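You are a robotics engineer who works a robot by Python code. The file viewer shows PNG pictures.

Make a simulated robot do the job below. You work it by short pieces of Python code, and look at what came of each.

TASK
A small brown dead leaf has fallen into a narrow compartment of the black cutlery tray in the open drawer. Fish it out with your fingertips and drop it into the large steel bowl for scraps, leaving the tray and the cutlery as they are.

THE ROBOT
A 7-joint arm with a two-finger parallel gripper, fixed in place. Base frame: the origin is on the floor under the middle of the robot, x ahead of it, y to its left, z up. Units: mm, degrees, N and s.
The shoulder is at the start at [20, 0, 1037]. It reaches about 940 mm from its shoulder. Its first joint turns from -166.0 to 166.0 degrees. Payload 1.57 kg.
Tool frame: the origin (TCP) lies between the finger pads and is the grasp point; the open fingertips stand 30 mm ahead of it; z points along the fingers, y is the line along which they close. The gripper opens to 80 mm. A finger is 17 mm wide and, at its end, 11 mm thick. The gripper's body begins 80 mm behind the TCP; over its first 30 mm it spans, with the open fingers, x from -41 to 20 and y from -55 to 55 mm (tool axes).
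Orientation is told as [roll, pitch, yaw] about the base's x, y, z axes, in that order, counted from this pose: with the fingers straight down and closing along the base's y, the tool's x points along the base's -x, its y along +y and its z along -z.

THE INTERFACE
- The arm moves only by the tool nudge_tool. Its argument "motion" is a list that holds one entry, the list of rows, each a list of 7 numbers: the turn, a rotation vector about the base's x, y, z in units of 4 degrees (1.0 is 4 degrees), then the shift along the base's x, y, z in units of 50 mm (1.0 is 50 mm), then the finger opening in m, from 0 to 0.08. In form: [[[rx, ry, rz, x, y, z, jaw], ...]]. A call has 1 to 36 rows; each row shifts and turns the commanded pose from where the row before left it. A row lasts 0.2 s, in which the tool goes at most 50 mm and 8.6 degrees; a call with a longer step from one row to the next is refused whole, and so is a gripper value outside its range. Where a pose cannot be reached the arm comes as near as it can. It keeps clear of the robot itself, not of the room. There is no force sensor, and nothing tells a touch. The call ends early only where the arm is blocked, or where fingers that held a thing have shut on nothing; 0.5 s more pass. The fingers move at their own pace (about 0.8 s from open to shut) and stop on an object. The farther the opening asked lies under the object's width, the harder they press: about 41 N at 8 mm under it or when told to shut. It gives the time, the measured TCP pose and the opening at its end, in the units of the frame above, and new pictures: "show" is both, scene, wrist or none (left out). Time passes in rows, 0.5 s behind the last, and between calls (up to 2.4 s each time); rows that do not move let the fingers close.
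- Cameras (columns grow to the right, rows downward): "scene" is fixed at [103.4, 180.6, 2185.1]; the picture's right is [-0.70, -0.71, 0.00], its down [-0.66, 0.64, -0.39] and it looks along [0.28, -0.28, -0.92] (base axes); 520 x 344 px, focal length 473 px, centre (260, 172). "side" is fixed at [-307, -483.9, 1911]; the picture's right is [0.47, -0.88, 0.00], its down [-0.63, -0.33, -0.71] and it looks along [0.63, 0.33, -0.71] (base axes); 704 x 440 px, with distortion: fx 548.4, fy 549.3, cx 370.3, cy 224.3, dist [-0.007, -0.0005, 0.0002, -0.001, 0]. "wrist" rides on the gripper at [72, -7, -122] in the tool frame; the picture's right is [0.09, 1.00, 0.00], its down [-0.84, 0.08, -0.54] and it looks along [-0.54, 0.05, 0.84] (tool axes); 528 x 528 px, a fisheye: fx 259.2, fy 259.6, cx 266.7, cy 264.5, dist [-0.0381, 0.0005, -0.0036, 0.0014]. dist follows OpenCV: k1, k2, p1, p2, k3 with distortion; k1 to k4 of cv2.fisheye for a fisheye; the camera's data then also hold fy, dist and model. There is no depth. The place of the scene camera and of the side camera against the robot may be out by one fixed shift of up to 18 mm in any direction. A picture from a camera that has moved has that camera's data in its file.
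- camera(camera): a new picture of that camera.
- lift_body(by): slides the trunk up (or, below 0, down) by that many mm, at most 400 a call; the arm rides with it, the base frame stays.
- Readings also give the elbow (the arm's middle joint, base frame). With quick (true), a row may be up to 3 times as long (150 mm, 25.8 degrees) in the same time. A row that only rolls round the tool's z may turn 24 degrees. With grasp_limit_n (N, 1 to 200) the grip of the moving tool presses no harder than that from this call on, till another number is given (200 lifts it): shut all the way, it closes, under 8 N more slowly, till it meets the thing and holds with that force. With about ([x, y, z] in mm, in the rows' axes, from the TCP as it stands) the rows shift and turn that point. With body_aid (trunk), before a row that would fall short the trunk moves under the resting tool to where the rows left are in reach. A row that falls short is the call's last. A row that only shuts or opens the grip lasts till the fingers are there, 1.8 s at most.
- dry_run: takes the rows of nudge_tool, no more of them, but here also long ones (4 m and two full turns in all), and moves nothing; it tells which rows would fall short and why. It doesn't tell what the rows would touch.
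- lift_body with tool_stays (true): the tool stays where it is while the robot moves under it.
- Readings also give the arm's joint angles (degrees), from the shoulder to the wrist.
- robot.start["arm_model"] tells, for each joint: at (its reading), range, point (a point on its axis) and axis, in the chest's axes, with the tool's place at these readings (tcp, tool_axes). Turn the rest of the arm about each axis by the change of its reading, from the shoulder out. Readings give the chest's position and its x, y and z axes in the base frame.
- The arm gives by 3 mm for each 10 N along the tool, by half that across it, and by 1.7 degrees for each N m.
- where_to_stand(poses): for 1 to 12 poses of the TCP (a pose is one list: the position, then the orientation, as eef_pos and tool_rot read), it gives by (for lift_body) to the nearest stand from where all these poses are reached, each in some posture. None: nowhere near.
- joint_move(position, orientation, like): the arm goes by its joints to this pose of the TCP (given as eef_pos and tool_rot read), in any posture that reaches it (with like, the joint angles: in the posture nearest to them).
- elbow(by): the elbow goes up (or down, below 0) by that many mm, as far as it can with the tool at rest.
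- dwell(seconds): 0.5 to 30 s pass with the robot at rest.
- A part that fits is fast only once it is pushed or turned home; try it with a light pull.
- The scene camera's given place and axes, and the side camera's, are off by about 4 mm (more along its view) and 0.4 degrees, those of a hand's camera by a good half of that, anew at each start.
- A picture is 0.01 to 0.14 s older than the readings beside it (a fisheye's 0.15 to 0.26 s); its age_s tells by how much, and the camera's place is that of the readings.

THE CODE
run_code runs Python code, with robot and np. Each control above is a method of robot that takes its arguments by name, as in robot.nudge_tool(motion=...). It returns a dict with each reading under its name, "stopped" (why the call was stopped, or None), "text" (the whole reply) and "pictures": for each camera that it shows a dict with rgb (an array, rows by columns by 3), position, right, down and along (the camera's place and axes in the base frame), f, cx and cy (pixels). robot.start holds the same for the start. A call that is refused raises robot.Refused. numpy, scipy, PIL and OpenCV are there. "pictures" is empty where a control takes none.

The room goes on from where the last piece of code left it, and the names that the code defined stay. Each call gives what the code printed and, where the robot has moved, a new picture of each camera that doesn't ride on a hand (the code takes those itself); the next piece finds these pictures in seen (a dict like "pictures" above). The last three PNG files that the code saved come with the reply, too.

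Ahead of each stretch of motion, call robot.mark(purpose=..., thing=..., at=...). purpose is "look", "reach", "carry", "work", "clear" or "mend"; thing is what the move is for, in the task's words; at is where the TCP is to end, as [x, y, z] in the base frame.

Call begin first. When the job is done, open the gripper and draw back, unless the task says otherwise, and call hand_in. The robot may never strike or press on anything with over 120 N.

Request:
begin()

```text
The code runs in /workdir/runs/start0.
time: 0.0
eef_pos: [412.8, 6.0, 1272.3]
tool_rot: [-0.1, 0.0, 0.0]
finger_gap: 79.9
joint angles: [0.0, 3.0, 0.8, 75.9, 0.0, 101.1, 0.8]
elbow: [74.3, 2.3, 1393.8]
trunk travel left (down, up): [-52.0, 63.0]
chest position: [-0.0, 0.1, 1036.1]
chest axes: [[1.0, -0.0002, 0.0], [0.0002, 1.0, 0.0], [0.0, 0.0, 1.0]]
at 0 s; pictures: scene, side
```

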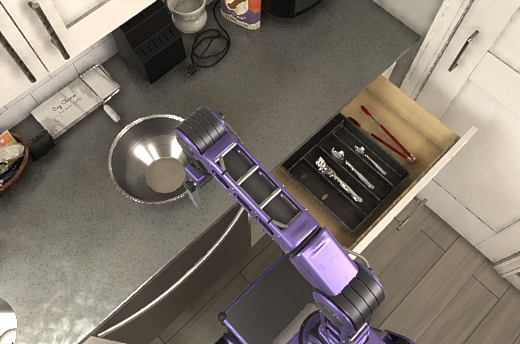

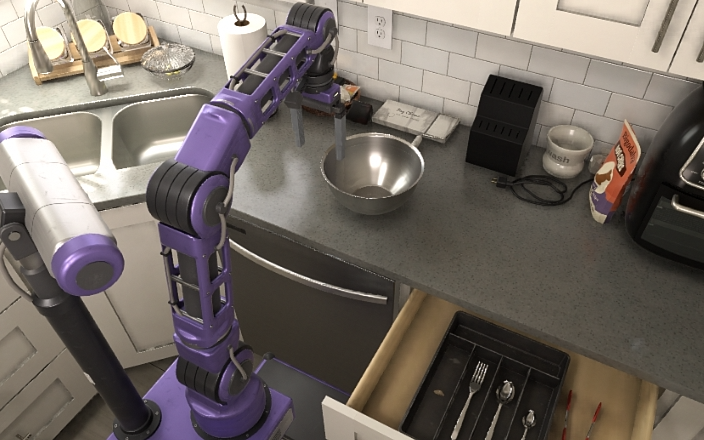

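```python
from PIL import Image
import cv2, json
print({k:v for k,v in robot.start.items() if k!='pictures'})
P=robot.start['pictures']
for k,v in P.items(): print(k,{a:b for a,b in v.items() if a!='rgb'})
def crop(p,box,s,name):
    im=Image.fromarray(p['rgb']).crop(box); im=im.resize((im.width*s,im.height*s),Image.BICUBIC); im.save(name)
crop(P['scene'],(260,90,460,260),5,'a.png')
crop(P['side'],(380,290,620,440),5,'b.png')
w=robot.camera(camera='wrist')
print({a:b for a,b in w['pictures']['wrist'].items() if a!='rgb'})
Image.fromarray(w['pictures']['wrist']['rgb']).resize((1056,1056),Image.BICUBIC).save('c.png')
```

```text
{'stopped': None, 'text': 'time: 0.0\neef_pos: [412.8, 6.0, 1272.3]\ntool_rot: [-0.1, 0.0, 0.0]\nfinger_gap: 79.9\njoint angles: [0.0, 3.0, 0.8, 75.9, 0.0, 101.1, 0.8]\nelbow: [74.3, 2.3, 1393.8]\ntrunk travel left (down, up): [-52.0, 63.0]\nchest position: [-0.0, 0.1, 1036.1]\nchest axes: [[1.0, -0.0002, 0.0], [0.0002, 1.0, 0.0], [0.0, 0.0, 1.0]]', 'time': 0.0, 'eef_pos': [412.8, 6.0, 1272.3], 'tool_rot': [-0.1, 0.0, 0.0], 'finger_gap': 79.9, 'joint angles': [0.0, 3.0, 0.8, 75.9, 0.0, 101.1, 0.8], 'elbow': [74.3, 2.3, 1393.8], 'trunk travel left (down, up)': [-52.0, 63.0], 'chest position': [-0.0, 0.1, 1036.1], 'chest axes': [[1.0, -0.0002, 0.0], [0.0002, 1.0, 0.0], [0.0, 0.0, 1.0]], 'arm_model': {'at': [-0.02, 3.05, 0.81, 75.89, -0.04, 101.06, 0.84], 'range': [[-164.0, 164.0], [-84.0, 118.0], [-147.0, 147.0], [2.0, 147.0], [-164.0, 164.0], [-115.0, 115.0], [-172.0, 172.0]], 'point': [[20.0, 0.0, -150.0], [20.0, 0.0, 0.0], [25.7, 0.0, 107.8], [75.1, 0.5, 357.6], [178.1, 2.0, 414.4], [411.6, 5.3, 460.1], [411.6, 5.3, 390.1]], 'axis': [[0.0, 0.0, -1.0], [-0.0004, 1.0, 0.0], [0.0531, 0.0, 0.9986], [-0.0145, 0.9999, 0.0008], [0.9813, 0.0141, 0.1919],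 [-0.0144, 0.9999, 0.0], [0.0, 0.0, -1.0]], 'slides': [False, False, False, False, False, False, False], 'tcp': [411.6, 5.3, 235.1], 'tool_axes': [[-1.0, 0.0003, 0.0], [0.0003, 1.0, 0.0], [0.0, 0.0, -1.0]]}}
scene {'position': array([ 103.4,  180.6, 2185.1]), 'right': array([-0.701 , -0.7132,  0.    ]), 'down': array([-0.6556,  0.6444, -0.3936]), 'along': array([ 0.2807, -0.2759, -0.9193]), 'f': 472.6, 'cx': 260.0, 'cy': 172.0, 'age_s': 0.117}
wrist {'position': array([ 3.4020e+02, -1.1000e+00,  1.3938e+03]), 'right': array([-9.220e-02,  9.957e-01, -3.000e-04]), 'down': array([0.8367, 0.0777, 0.5421]), 'along': array([ 0.5398,  0.0498, -0.8404]), 'f': 259.2, 'cx': 266.7, 'cy': 264.5, 'fy': 259.6, 'dist': array([-0.0381,  0.0005, -0.0036,  0.0014]), 'model': 'fisheye', 'age_s': 0.256}
side {'position': array([-307. , -483.9, 1911. ]), 'right': array([ 0.4664, -0.8846,  0.    ]), 'down': array([-0.6251, -0.3296, -0.7075]), 'along': array([ 0.6259,  0.33  , -0.7067]), 'f': 548.4, 'cx': 370.3, 'cy': 224.3, 'fy': 549.3, 'dist': array([-0.007 , -0.0005,  0.0002, -0.001 ,  0.    ]), 'model': 'radial', 'age_s': 0.075}
{'position': array([ 3.4020e+02, -1.1000e+00,  1.3938e+03]), 'right': array([-9.220e-02,  9.957e-01, -3.000e-04]), 'down': array([0.8367, 0.0777, 0.5421]), 'along': array([ 0.5398,  0.0498, -0.8404]), 'f': 259.2, 'cx': 266.7, 'cy': 264.5, 'fy': 259.6, 'dist': array([-0.0381,  0.0005, -0.0036,  0.0014]), 'model': 'fisheye', 'age_s': 0.256}
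at 0 s; pictures: a.png, b.png, c.png
```

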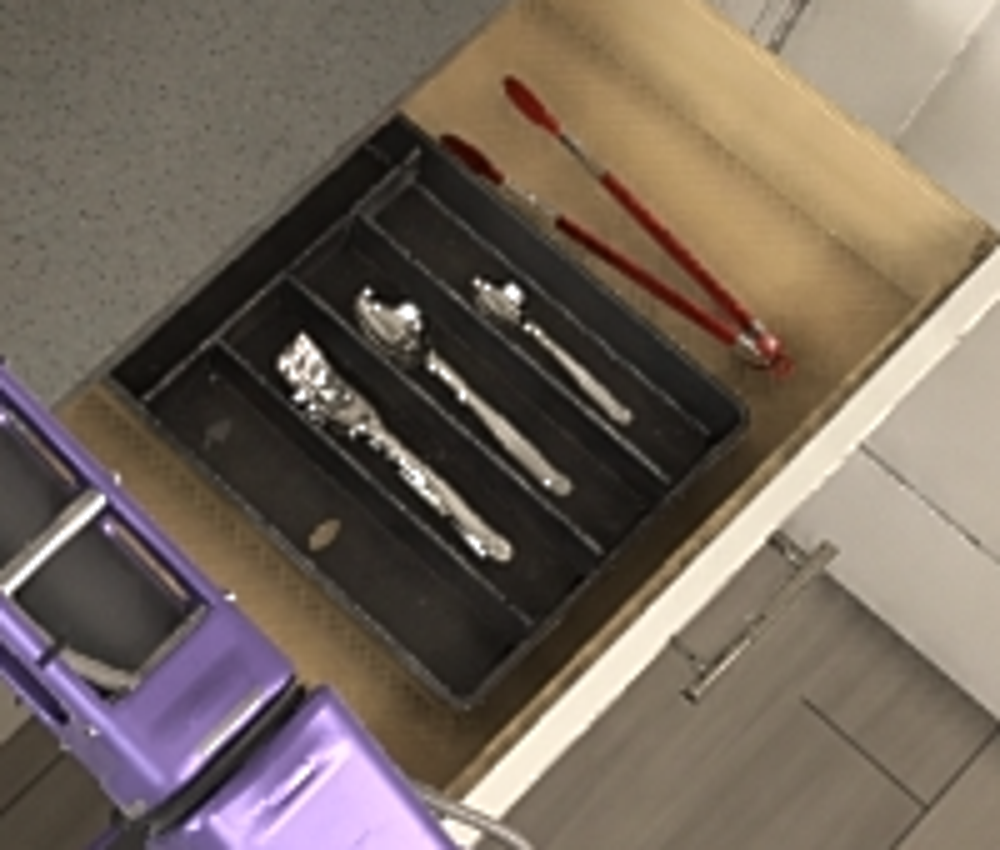

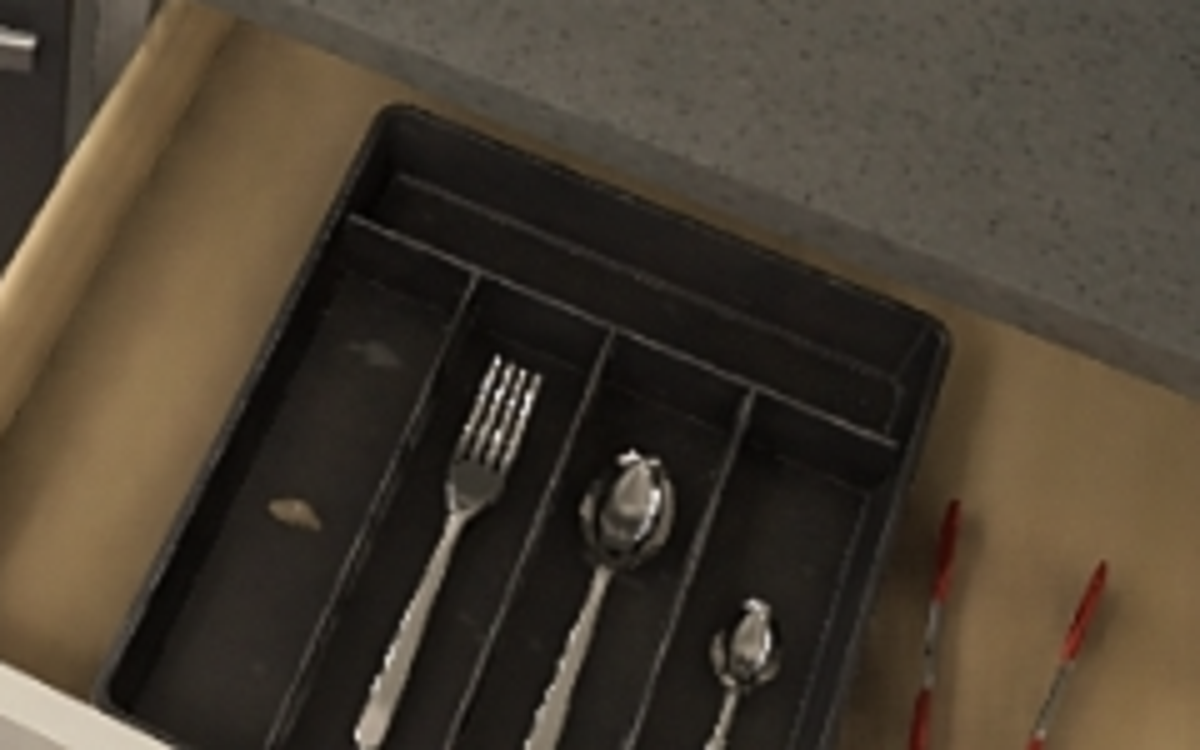

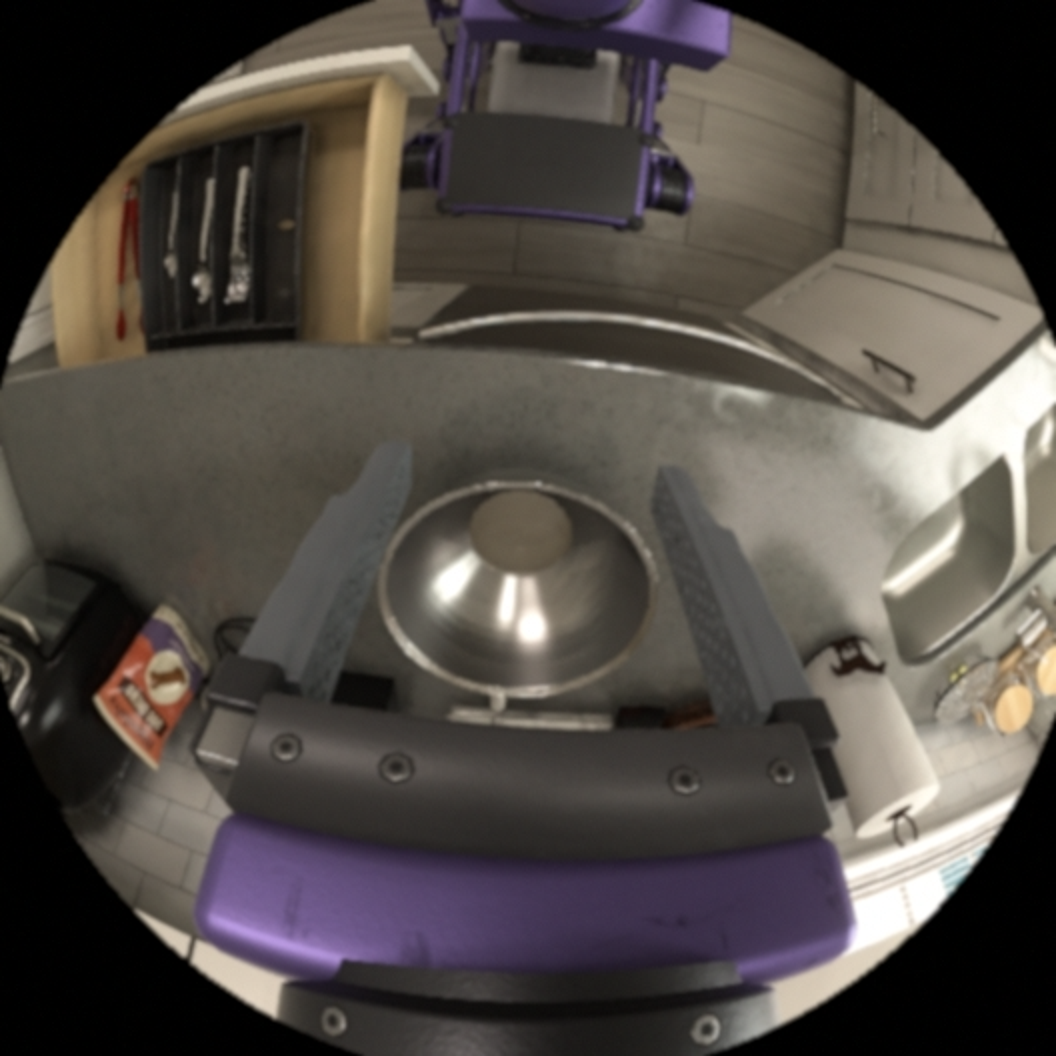

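```python
def ray(p,uv):
    u,v=uv
    K=np.array([[p['f'],0,p['cx']],[0,p.get('fy',p['f']),p['cy']],[0,0,1.]])
    pt=np.array([[[u,v]]],float)
    if p.get('model')=='fisheye': n=cv2.fisheye.undistortPoints(pt,K,np.array(p['dist'],float))[0,0]
    elif 'dist' in p: n=cv2.undistortPoints(pt,K,np.array(p['dist'],float))[0,0]
    else: n=np.array([(u-p['cx'])/p['f'],(v-p['cy'])/p['f']])
    d=n[0]*np.array(p['right'])+n[1]*np.array(p['down'])+np.array(p['along'])
    return np.array(p['position'],float),d/np.linalg.norm(d)
def proj(p,X):
    X=np.atleast_2d(np.array(X,float))-p['position']
    C=np.stack([X@p['right'],X@p['down'],X@p['along']],1)
    K=np.array([[p['f'],0,p['cx']],[0,p.get('fy',p['f']),p['cy']],[0,0,1.]])
    if p.get('model')=='fisheye': return cv2.fisheye.projectPoints(C[None],np.zeros(3),np.zeros(3),K,np.array(p['dist'],float))[0].reshape(-1,2)
    return cv2.projectPoints(C,np.zeros(3),np.zeros(3),K,np.array(p.get('dist',np.zeros(5)),float))[0].reshape(-1,2)
def tri(*obs):
    A=np.zeros((3,3));b=np.zeros(3);R=[ray(*o) for o in obs]
    for o,d in R:
        M=np.eye(3)-np.outer(d,d);A+=M;b+=M@o
    X=np.linalg.solve(A,b)
    return X.round(1),[round(float(np.linalg.norm(np.cross(X-o,d))),1) for o,d in R]
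def atz(p,uv,z):
    o,d=ray(p,uv);return (o+d*(z-o[2])/d[2]).round(1)
S,D,W0=P['scene'],P['side'],w['pictures']['wrist']
s=lambda x,y:(S,(260+x/5-.5,90+y/5-.5))
d=lambda x,y:(D,(380+x/5-.5,290+y/5-.5))
w0=lambda x,y:(W0,(x/2-.5,y/2-.5))
print('leaf',tri(s(323,535),d(295,514)),tri(s(323,535),d(295,514),w0(287,225)))
print('stain',tri(s(217,432),d(375,352)))
print('div1 far',tri(s(218,342),d(476,272)))
print('div2 far',tri(s(288,277),d(613,328)))
print('div3 far',tri(s(361,213),d(752,389)))
print('div0 far',tri(s(143,402),d(350,215)))
print('corner far left',tri(s(105,378),d(388,104)))
print('corner far right',tri(s(402,112),d(948,325)))
print('corner near left',tri(s(462,710),d(100,695)))
crop(S,(90,95,230,225),6,'a.png')
crop(D,(300,115,440,230),6,'b.png')
crop(W0,(20,10,240,200),5,'c.png')
```

```text
leaf (array([ 330.2, -337.1,  733.1]), [9.3, 9.3]) (array([ 325.8, -334.5,  735.7]), [13.3, 5.5, 7.9])
stain (array([ 427.7, -339.2,  734.9]), [10.4, 10.4])
div1 far (array([ 462.4, -370.9,  779.1]), [8.8, 8.8])
div2 far (array([ 463.1, -438.8,  778.8]), [8.3, 8.3])
div3 far (array([ 460.2, -506.6,  782.3]), [8.7, 8.7])
div0 far (array([ 466.5, -305.2,  777.3]), [9.8, 9.8])
corner far left (array([ 496.2, -296.5,  814.9]), [3.8, 3.8])
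corner far right (array([ 488.6, -567.8,  830.7]), [3.4, 3.4])
corner near left (array([ 188.1, -300. ,  776.3]), [6.5, 6.5])
at 0 s; pictures: a.png, b.png, c.png
```

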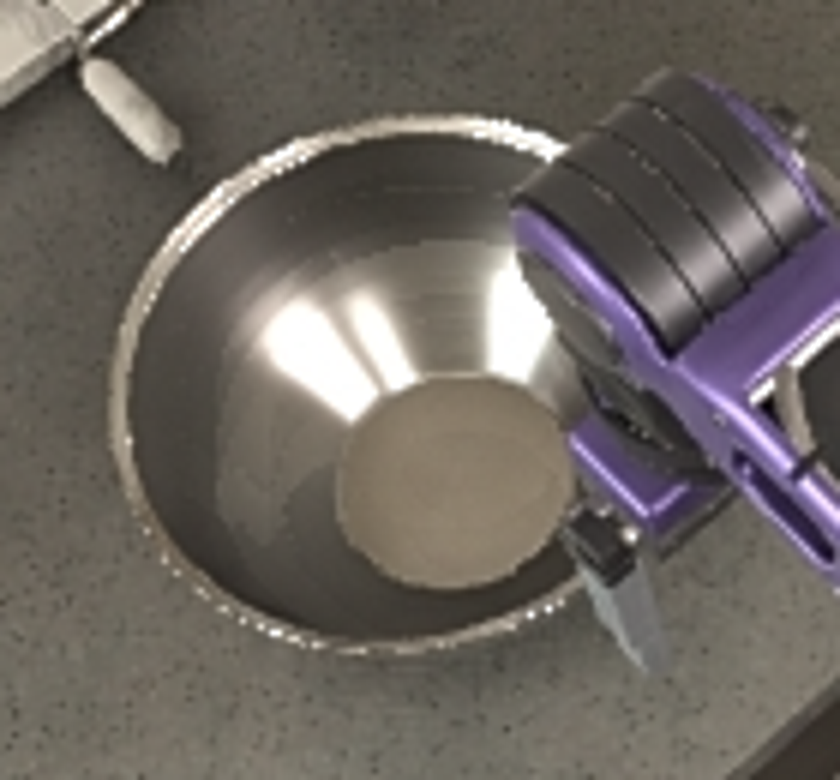

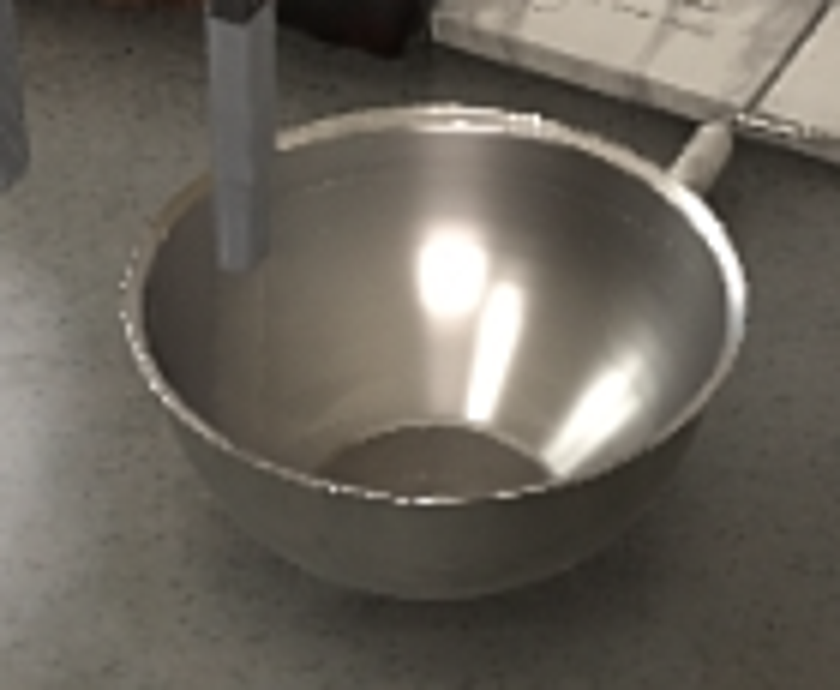

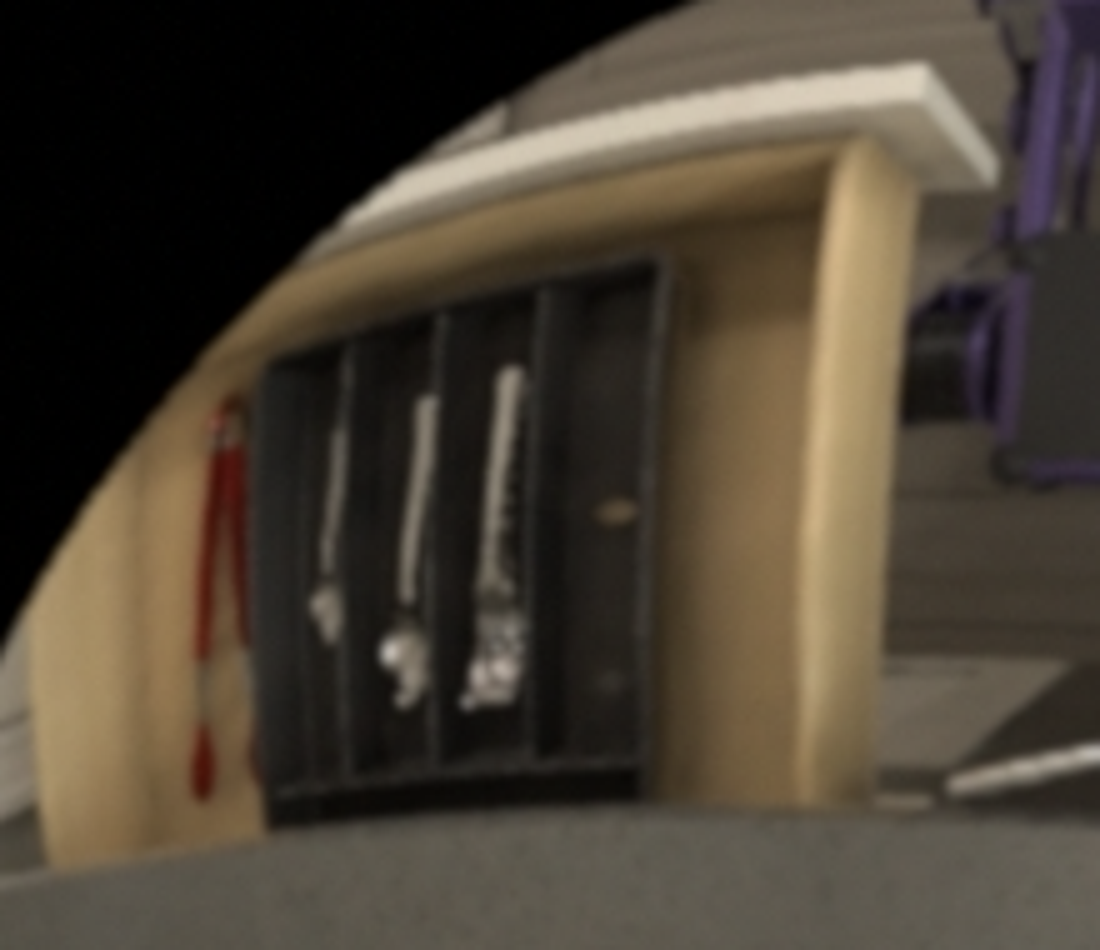

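```python
from scipy.optimize import least_squares
s2=lambda x,y:(S,(90+x/6-.5,95+y/6-.5))
d2=lambda x,y:(D,(300+x/6-.5,115+y/6-.5))
w2=lambda x,y:(W0,(20+x/5-.5,10+y/5-.5))
obs=[s2(*q) for q in [(120,400),(180,240),(290,155),(430,122),(540,145),(165,555),(275,632),(380,648),(530,612)]]+[d2(*q) for q in [(130,300),(165,215),(330,125),(450,112),(600,142),(720,240),(738,310),(690,410),(560,482),(430,500),(300,482),(170,400)]]+[w0(*q) for q in [(382,580),(420,510),(510,484),(610,512),(655,580),(610,665),(520,694),(425,665)]]
def res(p):
    return [np.linalg.norm(atzf(o,p[2])[:2]-p[:2])-p[3] for o in obs]
def atzf(o,z):
    a,b=ray(*o);return a+b*(z-a[2])/b[2]
r=least_squares(res,[700,0,1020,120]);print('bowl',r.x.round(1),np.round(r.fun,0))
print('bowl bottom',tri(s2(457,482),w0(521,532)))
print('drawer front corner',tri((D,(326,397)),w2(925,105)), tri((D,(322,403)),w2(925,65)))
for z in (900,920):
    print('counter edge',z,[atz(D,q,z) for q in [(400,279),(560,340),(700,395)]],[atz(S,q,z) for q in [(272,170),(360,91)]],[atz(W0,q,z) for q in [(100,173),(200,172)]])
for z in (820,850,870):
    print('drawer side',z,[atz(D,q,z) for q in [(350,398),(413,290)]],[atz(*w2(*q),z) for q in [(850,200),(820,780)]])
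print('leaf ends',[atz(*q,734) for q in [d(268,505),d(322,527),s(308,551),s(340,519),w2(597,517),w2(636,510)]])
print(robot.where_to_stand(poses=[[328,-336,763,0,0,-90],[328,-336,950,0,0,-90],[680,0,1080,0,0,-30],[680,0,1020,0,0,-30]])['text'])
```

```text
bowl [ 660.9   10.4 1042.4  128.1] [  2.  12.  16.  17.  13.  -5. -11. -15. -16.  10.   9.   4.   1.  -4.
 -10. -11.  -9.  -3.   2.   6.   8.  -3.   7.   8.   7.   3. -12. -15.
 -11.]
bowl bottom (array([684.7,   5.7, 879.5]), [11.7, 11.7])
drawer front corner (array([ 137.8, -146. ,  855.9]), [0.2, 0.2]) (array([ 119.2, -147.3,  863.3]), [0.5, 0.5])
counter edge 900 [array([ 459.1, -159.7,  900. ]), array([ 467.5, -538.5,  900. ]), array([ 469.9, -819. ,  900. ])] [array([ 475.5, -235. ,  900. ]), array([ 472.6, -629.9,  900. ])] [array([ 450., -365.,  900.]), array([ 455. , -121.9,  900. ])]
counter edge 920 [array([ 444. , -166.1,  920. ]), array([ 452.2, -537.4,  920. ]), array([ 454.5, -812.4,  920. ])] [array([ 469.7, -228.5,  920. ]), array([ 466.9, -617.3,  920. ])] [array([ 445.5, -350.3,  920. ]), array([ 450.3, -117. ,  920. ])]
drawer side 820 [array([ 174.8, -180.9,  820. ]), array([ 502.9, -178.3,  820. ])] [array([ 174.4, -184.2,  820. ]), array([ 458.3, -181.5,  820. ])]
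drawer side 850 [array([ 161.5, -189.3,  850. ]), array([ 480.6, -186.7,  850. ])] [array([ 183. , -174.6,  850. ]), array([ 452.2, -172.1,  850. ])]
drawer side 870 [array([ 152.7, -194.8,  870. ]), array([ 465.8, -192.3,  870. ])] [array([ 188.8, -168.3,  870. ]), array([ 448. , -165.8,  870. ])]
leaf ends [array([ 319.4, -319.4,  734. ]), array([ 320.9, -345.9,  734. ]), array([ 336.9, -328.1,  734. ]), array([ 337.3, -359.4,  734. ]), array([ 320.6, -342.7,  734. ]), array([ 319.4, -318.5,  734. ])]
by: None
at 0 s; pictures: scene, side
```

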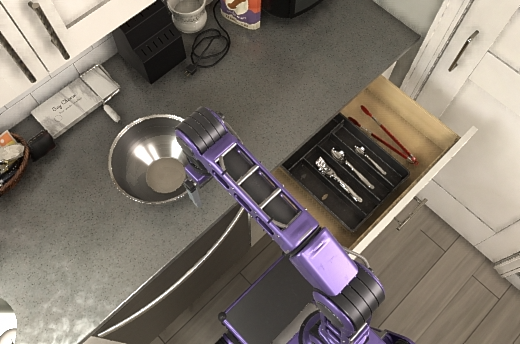

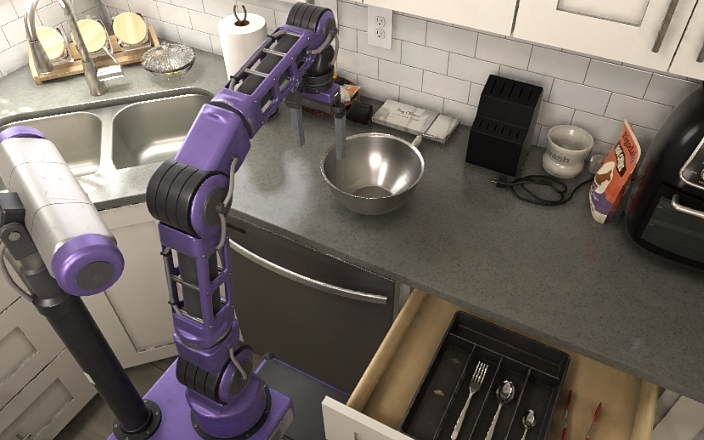

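```python
ob2=obs[9:]
r=least_squares(lambda p:[np.linalg.norm(atzf(o,p[2])[:2]-p[:2])-p[3] for o in ob2],[700,0,1020,120]);print('bowl',r.x.round(1),np.round(r.fun,0))
print('bowl bottom',atz(*w0(521,532),922))
print(tri(d(295,514),w2(616,513)),tri(d(476,272),w2(530,765)),tri(d(613,328),w2(437,770)),tri(d(100,695),w2(672,258)))
for ps in [[320,-332,763,0,0,-90],[320,-332,950,0,0,-90],[660,10,1080,0,0,-30],[660,10,1020,0,0,-30],[640,10,1040,0,0,-45],[640,10,1110,0,0,-45],[660,10,1040,0,-20,0],[660,10,1110,0,-20,0]]:
    print(ps,robot.where_to_stand(poses=[ps])['text'])
```

```text
bowl [ 642.4   12.1 1053.2  124.5] [ 2.  3.  4.  5.  5.  2.  1.  0.  0.  1.  2.  0. -3.  1. -1. -2. -2. -9.
 -6. -4.]
bowl bottom [647.2  12.6 922. ]
(array([ 320.4, -331.7,  733.7]), [0.9, 0.9]) (array([ 454.7, -365.2,  775.8]), [1.3, 1.3]) (array([ 454.9, -432.3,  773.8]), [3.4, 3.4]) (array([ 182.6, -293.7,  770.7]), [2.8, 2.8])
[320, -332, 763, 0, 0, -90] by: 0.0
[320, -332, 950, 0, 0, -90] by: 0.0
[660, 10, 1080, 0, 0, -30] by: None
[660, 10, 1020, 0, 0, -30] by: 0.0
[640, 10, 1040, 0, 0, -45] by: 0.0
[640, 10, 1110, 0, 0, -45] by: None
[660, 10, 1040, 0, -20, 0] by: 0.0
[660, 10, 1110, 0, -20, 0] by: 0.0
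at 0 s; pictures: scene, side
```

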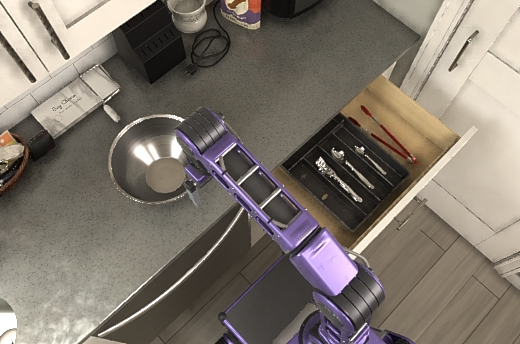

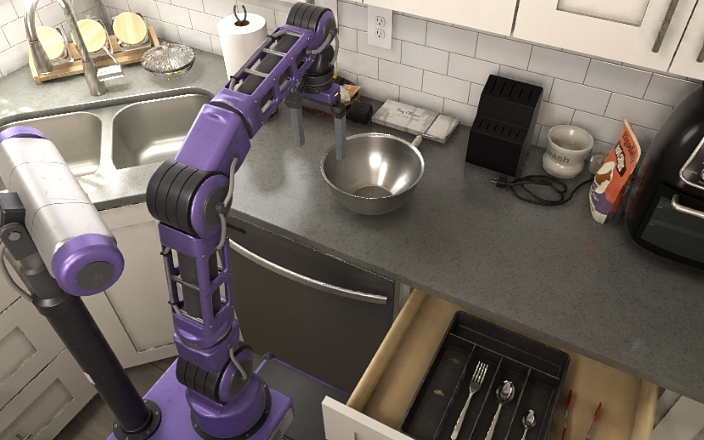

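```python
from scipy.spatial.transform import Rotation as Rot, Slerp
cur=robot.start
def Rm(rpy): return Rot.from_euler('xyz',rpy,degrees=True)
def rows_from(poss,rots,jaws):
    out=[]
    for i in range(1,len(poss)):
        rv=(rots[i]*rots[i-1].inv()).as_rotvec(degrees=True)/4
        out.append([*map(float,rv),*map(float,(poss[i]-poss[i-1])/50),float(jaws[i])])
    return out
def line(pos,rpy,jaw,n,jaw0=None):
    p0=np.array(cur['eef_pos']);t=np.linspace(0,1,n+1);e=0.35*t+0.65*(3*t*t-2*t**3)
    sl=Slerp([0,1],Rot.concatenate([Rm(cur['tool_rot']),Rm(rpy)]))
    j0=jaw if jaw0 is None else jaw0
    return rows_from([p0+(np.array(pos)-p0)*a for a in e],[sl(min(a,1)) for a in e],[j0+(jaw-j0)*min(1,2*a) for a in t])
rows=line([320,-332,880],[0,0,-90],0.036,18)
print(robot.dry_run(motion=[rows])['text'])
```

```text
every row is in reach
at 0 s; pictures: scene, side
```

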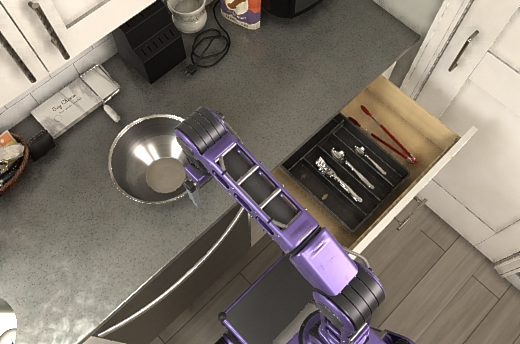

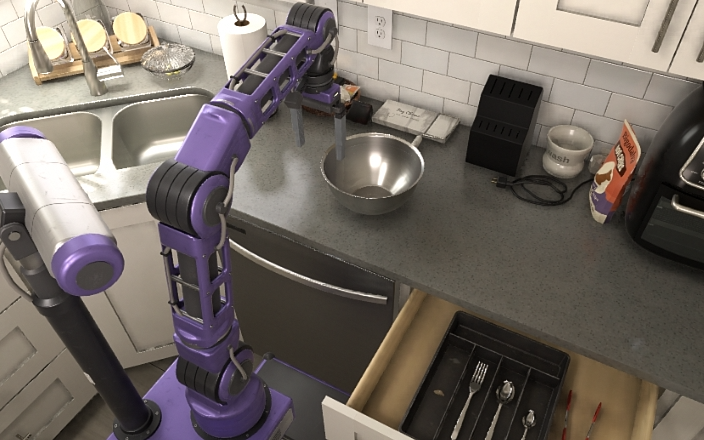

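```python
robot.mark(purpose='reach',thing='dead leaf',at=[320,-332,880])
cur=robot.nudge_tool(motion=[rows]);print(cur['text'])
W1=robot.camera(camera='wrist')['pictures']['wrist']
Image.fromarray(W1['rgb']).resize((1056,1056),Image.BICUBIC).save('a.png')
q=proj(W1,[320,-332,734])[0];print(q)
crop(W1,(200,110,340,250),7,'b.png')
```

```text
time: 4.1
eef_pos: [320.3, -334.0, 879.2]
tool_rot: [0.0, 0.1, -90.1]
finger_gap: 36.2
joint angles: [29.7, 27.8, -22.3, 112.7, 15.4, 42.4, 29.0]
elbow: [187.4, -108.3, 1341.9]
joints allow a turn about the tool's z of: [180.0, -260.0]
trunk travel left (down, up): [-52.0, 63.0]
chest position: [-0.0, 0.1, 1036.1]
chest axes: [[1.0, 0.0, 0.0], [0.0, 1.0, -0.0001], [0.0, 0.0001, 1.0]]
[266.25147179 183.40248881]
at 4 s; pictures: scene, side, a.png, b.png
```

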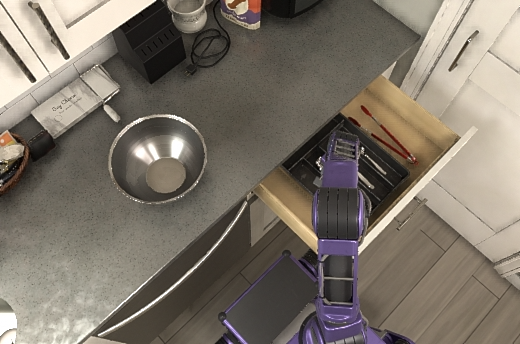

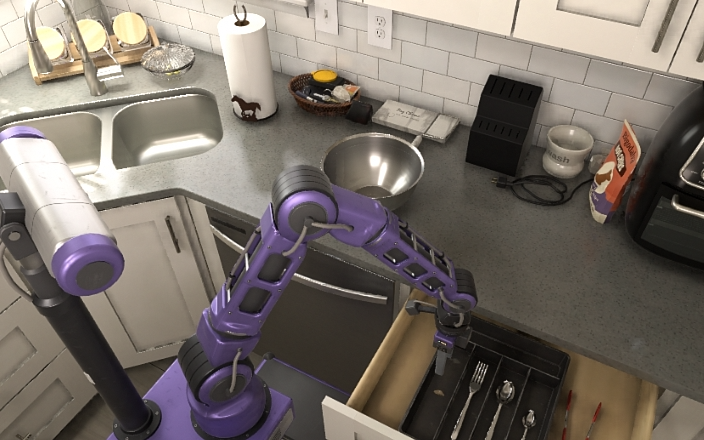

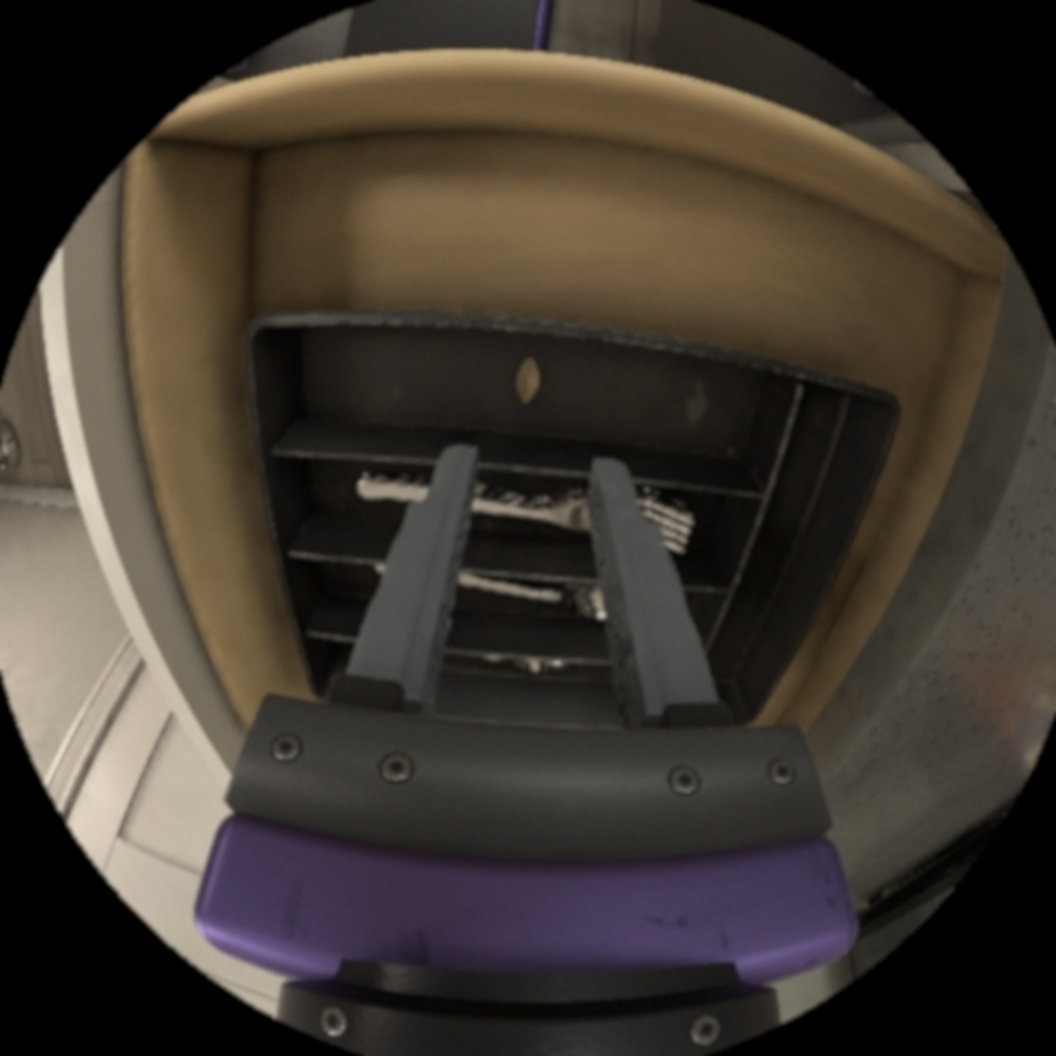

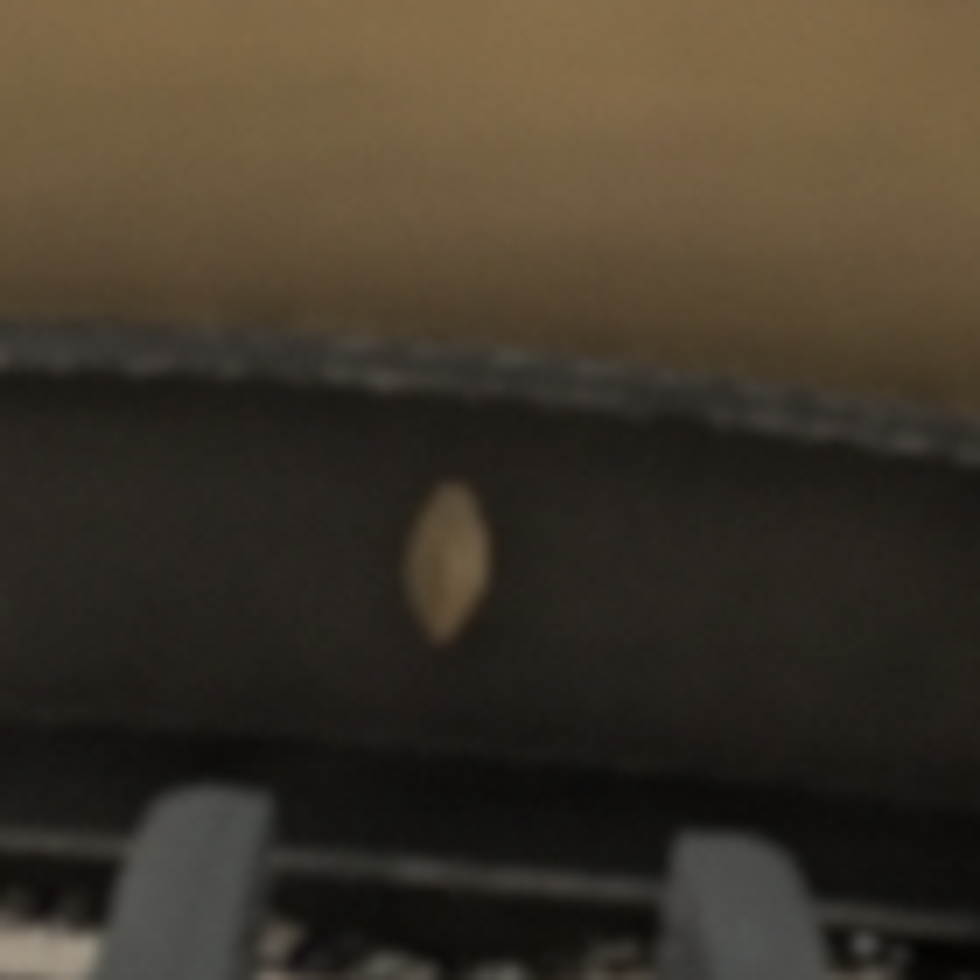

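```python
def leafc(p,uv,r=16):
    u,v=map(int,uv);a=p['rgb'][v-r:v+r+1,u-r:u+r+1].astype(float)
    g=cv2.GaussianBlur(a[...,0]-0.6*a[...,2],(0,0),0.6);bg=np.median(g);top=g[r-2:r+3,r-2:r+3].max()
    G=cv2.resize(g,None,fx=8,fy=8,interpolation=cv2.INTER_CUBIC)
    m=(G>bg+0.4*(top-bg)).astype(np.uint8);n,l=cv2.connectedComponents(m);m=l==l[r*8+4,r*8+4]
    y,x=np.nonzero(m);pts=np.stack([(x+.5)/8-.5+u-r,(y+.5)/8-.5+v-r],1)
    return pts.mean(0),pts
c0,_=leafc(W0,(143,112),6);c1,pts1=leafc(W1,(264,190));cD,_=leafc(D,(439,392),9)
print(c0,c1,cD)
print(tri((W0,c0),(W1,c1)),tri((D,cD),(W1,c1)))
w1=lambda x,y:(W1,(200+x/7-.5,110+y/7-.5))
for z in(725,734): print([atz(*w1(*q),z) for q in [(455,480),(440,647),(404,563),(492,563)]])
def tool2base(c,v):
    R=Rm(c['tool_rot']).as_matrix()@np.diag([-1,1,-1.]);return np.array(c['eef_pos'])+np.array(v)@R.T
tips=tool2base(cur,[[8.5,-18.1,30],[8.5,18.1,30],[-8.5,-18.1,30],[-8.5,18.1,30],[5,-18.1,30],[5,18.1,30]])
print((proj(W1,tips)+.5-[200,110])*7)
W1h=lambda x,y:(W1,(x/2-.5,y/2-.5))
print('stain',tri(W1h(696,403),w2(610,683)),tri(W1h(696,403),d(375,352)))
print('div1',tri(W1h(763,494),w2(530,765)),tri(W1h(763,494),d(476,272)))
print('div0',tri(W1h(801,385),d(350,215)))
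D1=seen['side']
crop(D1,(400,310,490,410),10,'a.png')
print((proj(D1,tool2base(cur,[[6,-24,30],[-6,-24,30],[6,24,30],[-6,24,30]]))+.5-[400,310])*10)
print((proj(D,tool2base(robot.start,[[6,-46,30],[-6,-46,30],[6,46,30],[-6,46,30]]))+.5-[280,100])*10)
crop(D,(280,100,370,180),10,'b.png')
crop(W1,(190,200,350,320),7,'c.png')
```

```text
[143.1945741 111.8539965] [263.70356847 189.67382216] [438.36040959 391.95713073]
(array([ 318.2, -352.8,  687.1]), [0.5, 0.5]) (array([ 316.7, -334.5,  745.7]), [1.7, 1.7])
[array([ 317.8, -328.5,  725. ]), array([ 317.8, -356.4,  725. ]), array([ 311. , -342.8,  725. ]), array([ 324.8, -341.6,  725. ])]
[array([ 317.7, -326.3,  734. ]), array([ 317.7, -353.4,  734. ]), array([ 311.1, -340.1,  734. ]), array([ 324.4, -339. ,  734. ])]
[[276.70081616 755.90320203]
 [672.17527858 789.1273827 ]
 [269.16794814 920.61372829]
 [647.03268526 950.9078654 ]
 [274.99178346 790.92523569]
 [666.90860372 823.52452894]]
stain (array([ 420.9, -348. ,  707.5]), [1.1, 1.1]) (array([ 405.6, -335.8,  753.3]), [0.7, 0.7])
div1 (array([ 458.6, -380.7,  753.3]), [2.8, 2.8]) (array([ 442.5, -367.1,  789.8]), [3.4, 3.4])
div0 (array([ 436.3, -304.3,  804. ]), [2.2, 2.2])
[[373.71153498 649.70084852]
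 [425.33123973 673.28321631]
 [459.04413777 476.43781397]
 [509.65658374 498.87363338]]
[[600.6721513  632.43539893]
 [631.41961384 598.36708194]
 [201.99535174 498.20152806]
 [234.61475011 465.98629869]]
at 4 s; pictures: a.png, b.png, c.png
```

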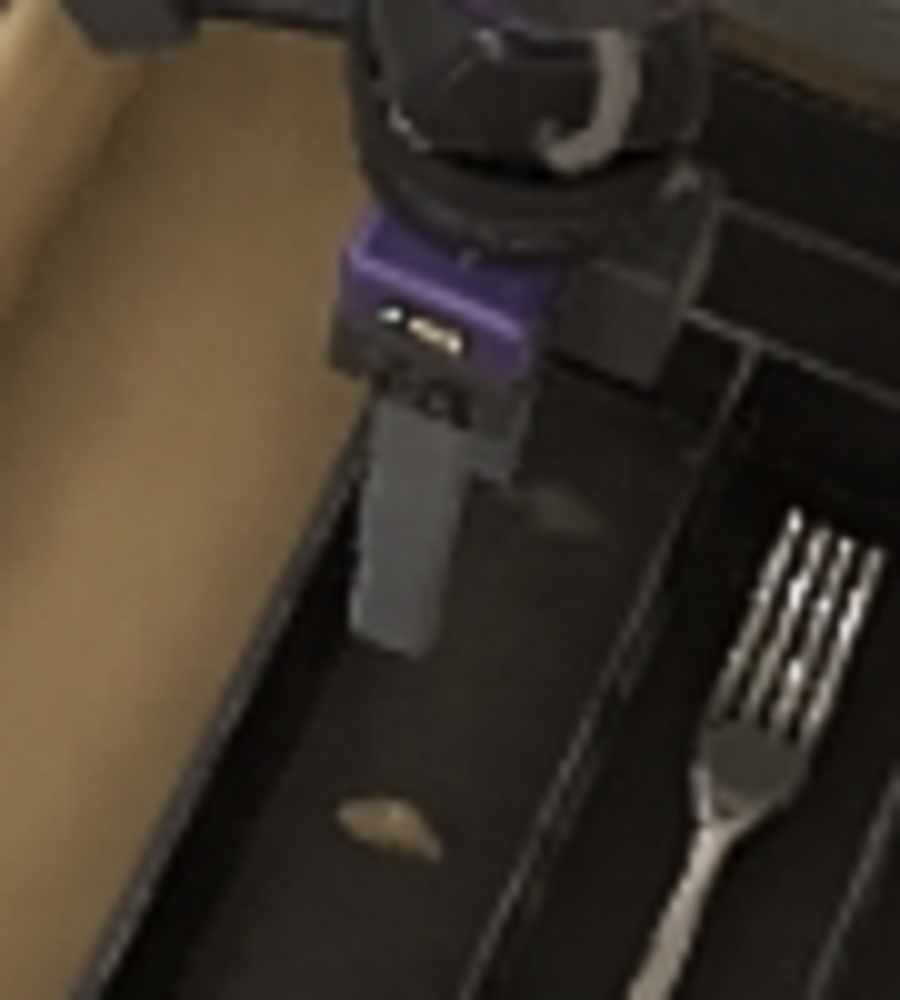

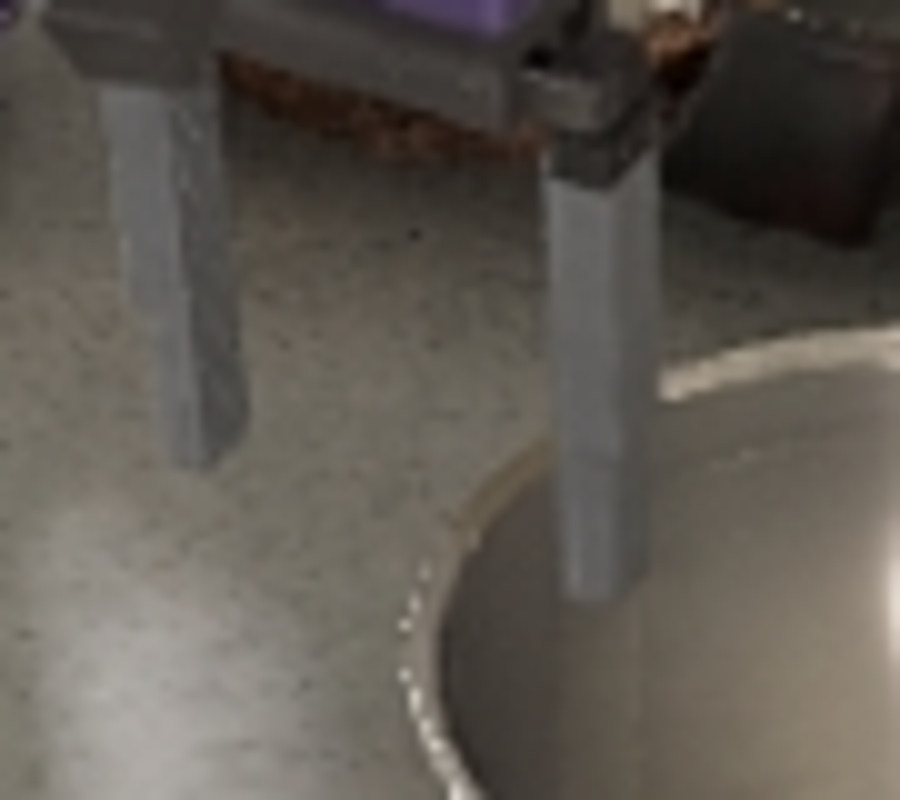

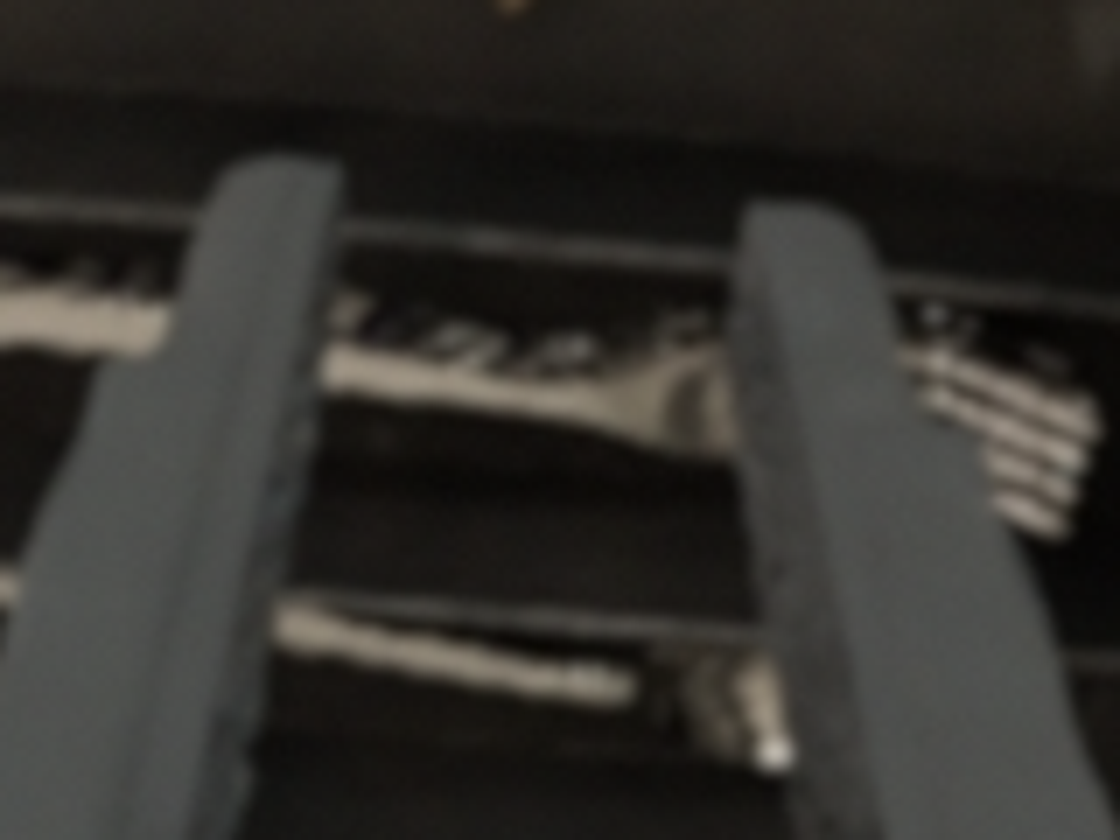

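```python
cur1=cur
robot.mark(purpose='reach',thing='dead leaf',at=[318,-338,802])
cur=robot.nudge_tool(motion=[line([318,-338,802],[0,0,-90],0.036,6)]);print(cur['text']);cur2=cur
W2=robot.camera(camera='wrist')['pictures']['wrist']
D2=robot.camera(camera='side')['pictures']['side']
Image.fromarray(W2['rgb']).resize((1056,1056),Image.BICUBIC).save('a.png')
q=proj(W2,[318,-338,737])[0];print(q)
crop(W2,(200,140,340,280),7,'b.png')
crop(D2,(400,320,490,420),10,'c.png')
```

```text
time: 5.7
eef_pos: [317.5, -336.6, 802.6]
tool_rot: [-0.1, 0.0, -90.0]
finger_gap: 36.2
joint angles: [33.7, 37.0, -18.1, 113.4, 20.3, 32.7, 24.4]
elbow: [217.1, -144.4, 1304.1]
joints allow a turn about the tool's z of: [180.0, -270.0]
trunk travel left (down, up): [-52.0, 63.0]
chest position: [-0.0, 0.1, 1036.1]
chest axes: [[1.0, 0.0, 0.0], [0.0, 1.0, 0.0], [0.0, 0.0, 1.0]]
[265.34210201 214.81044745]
at 6 s; pictures: scene, side, a.png, b.png, c.png
```

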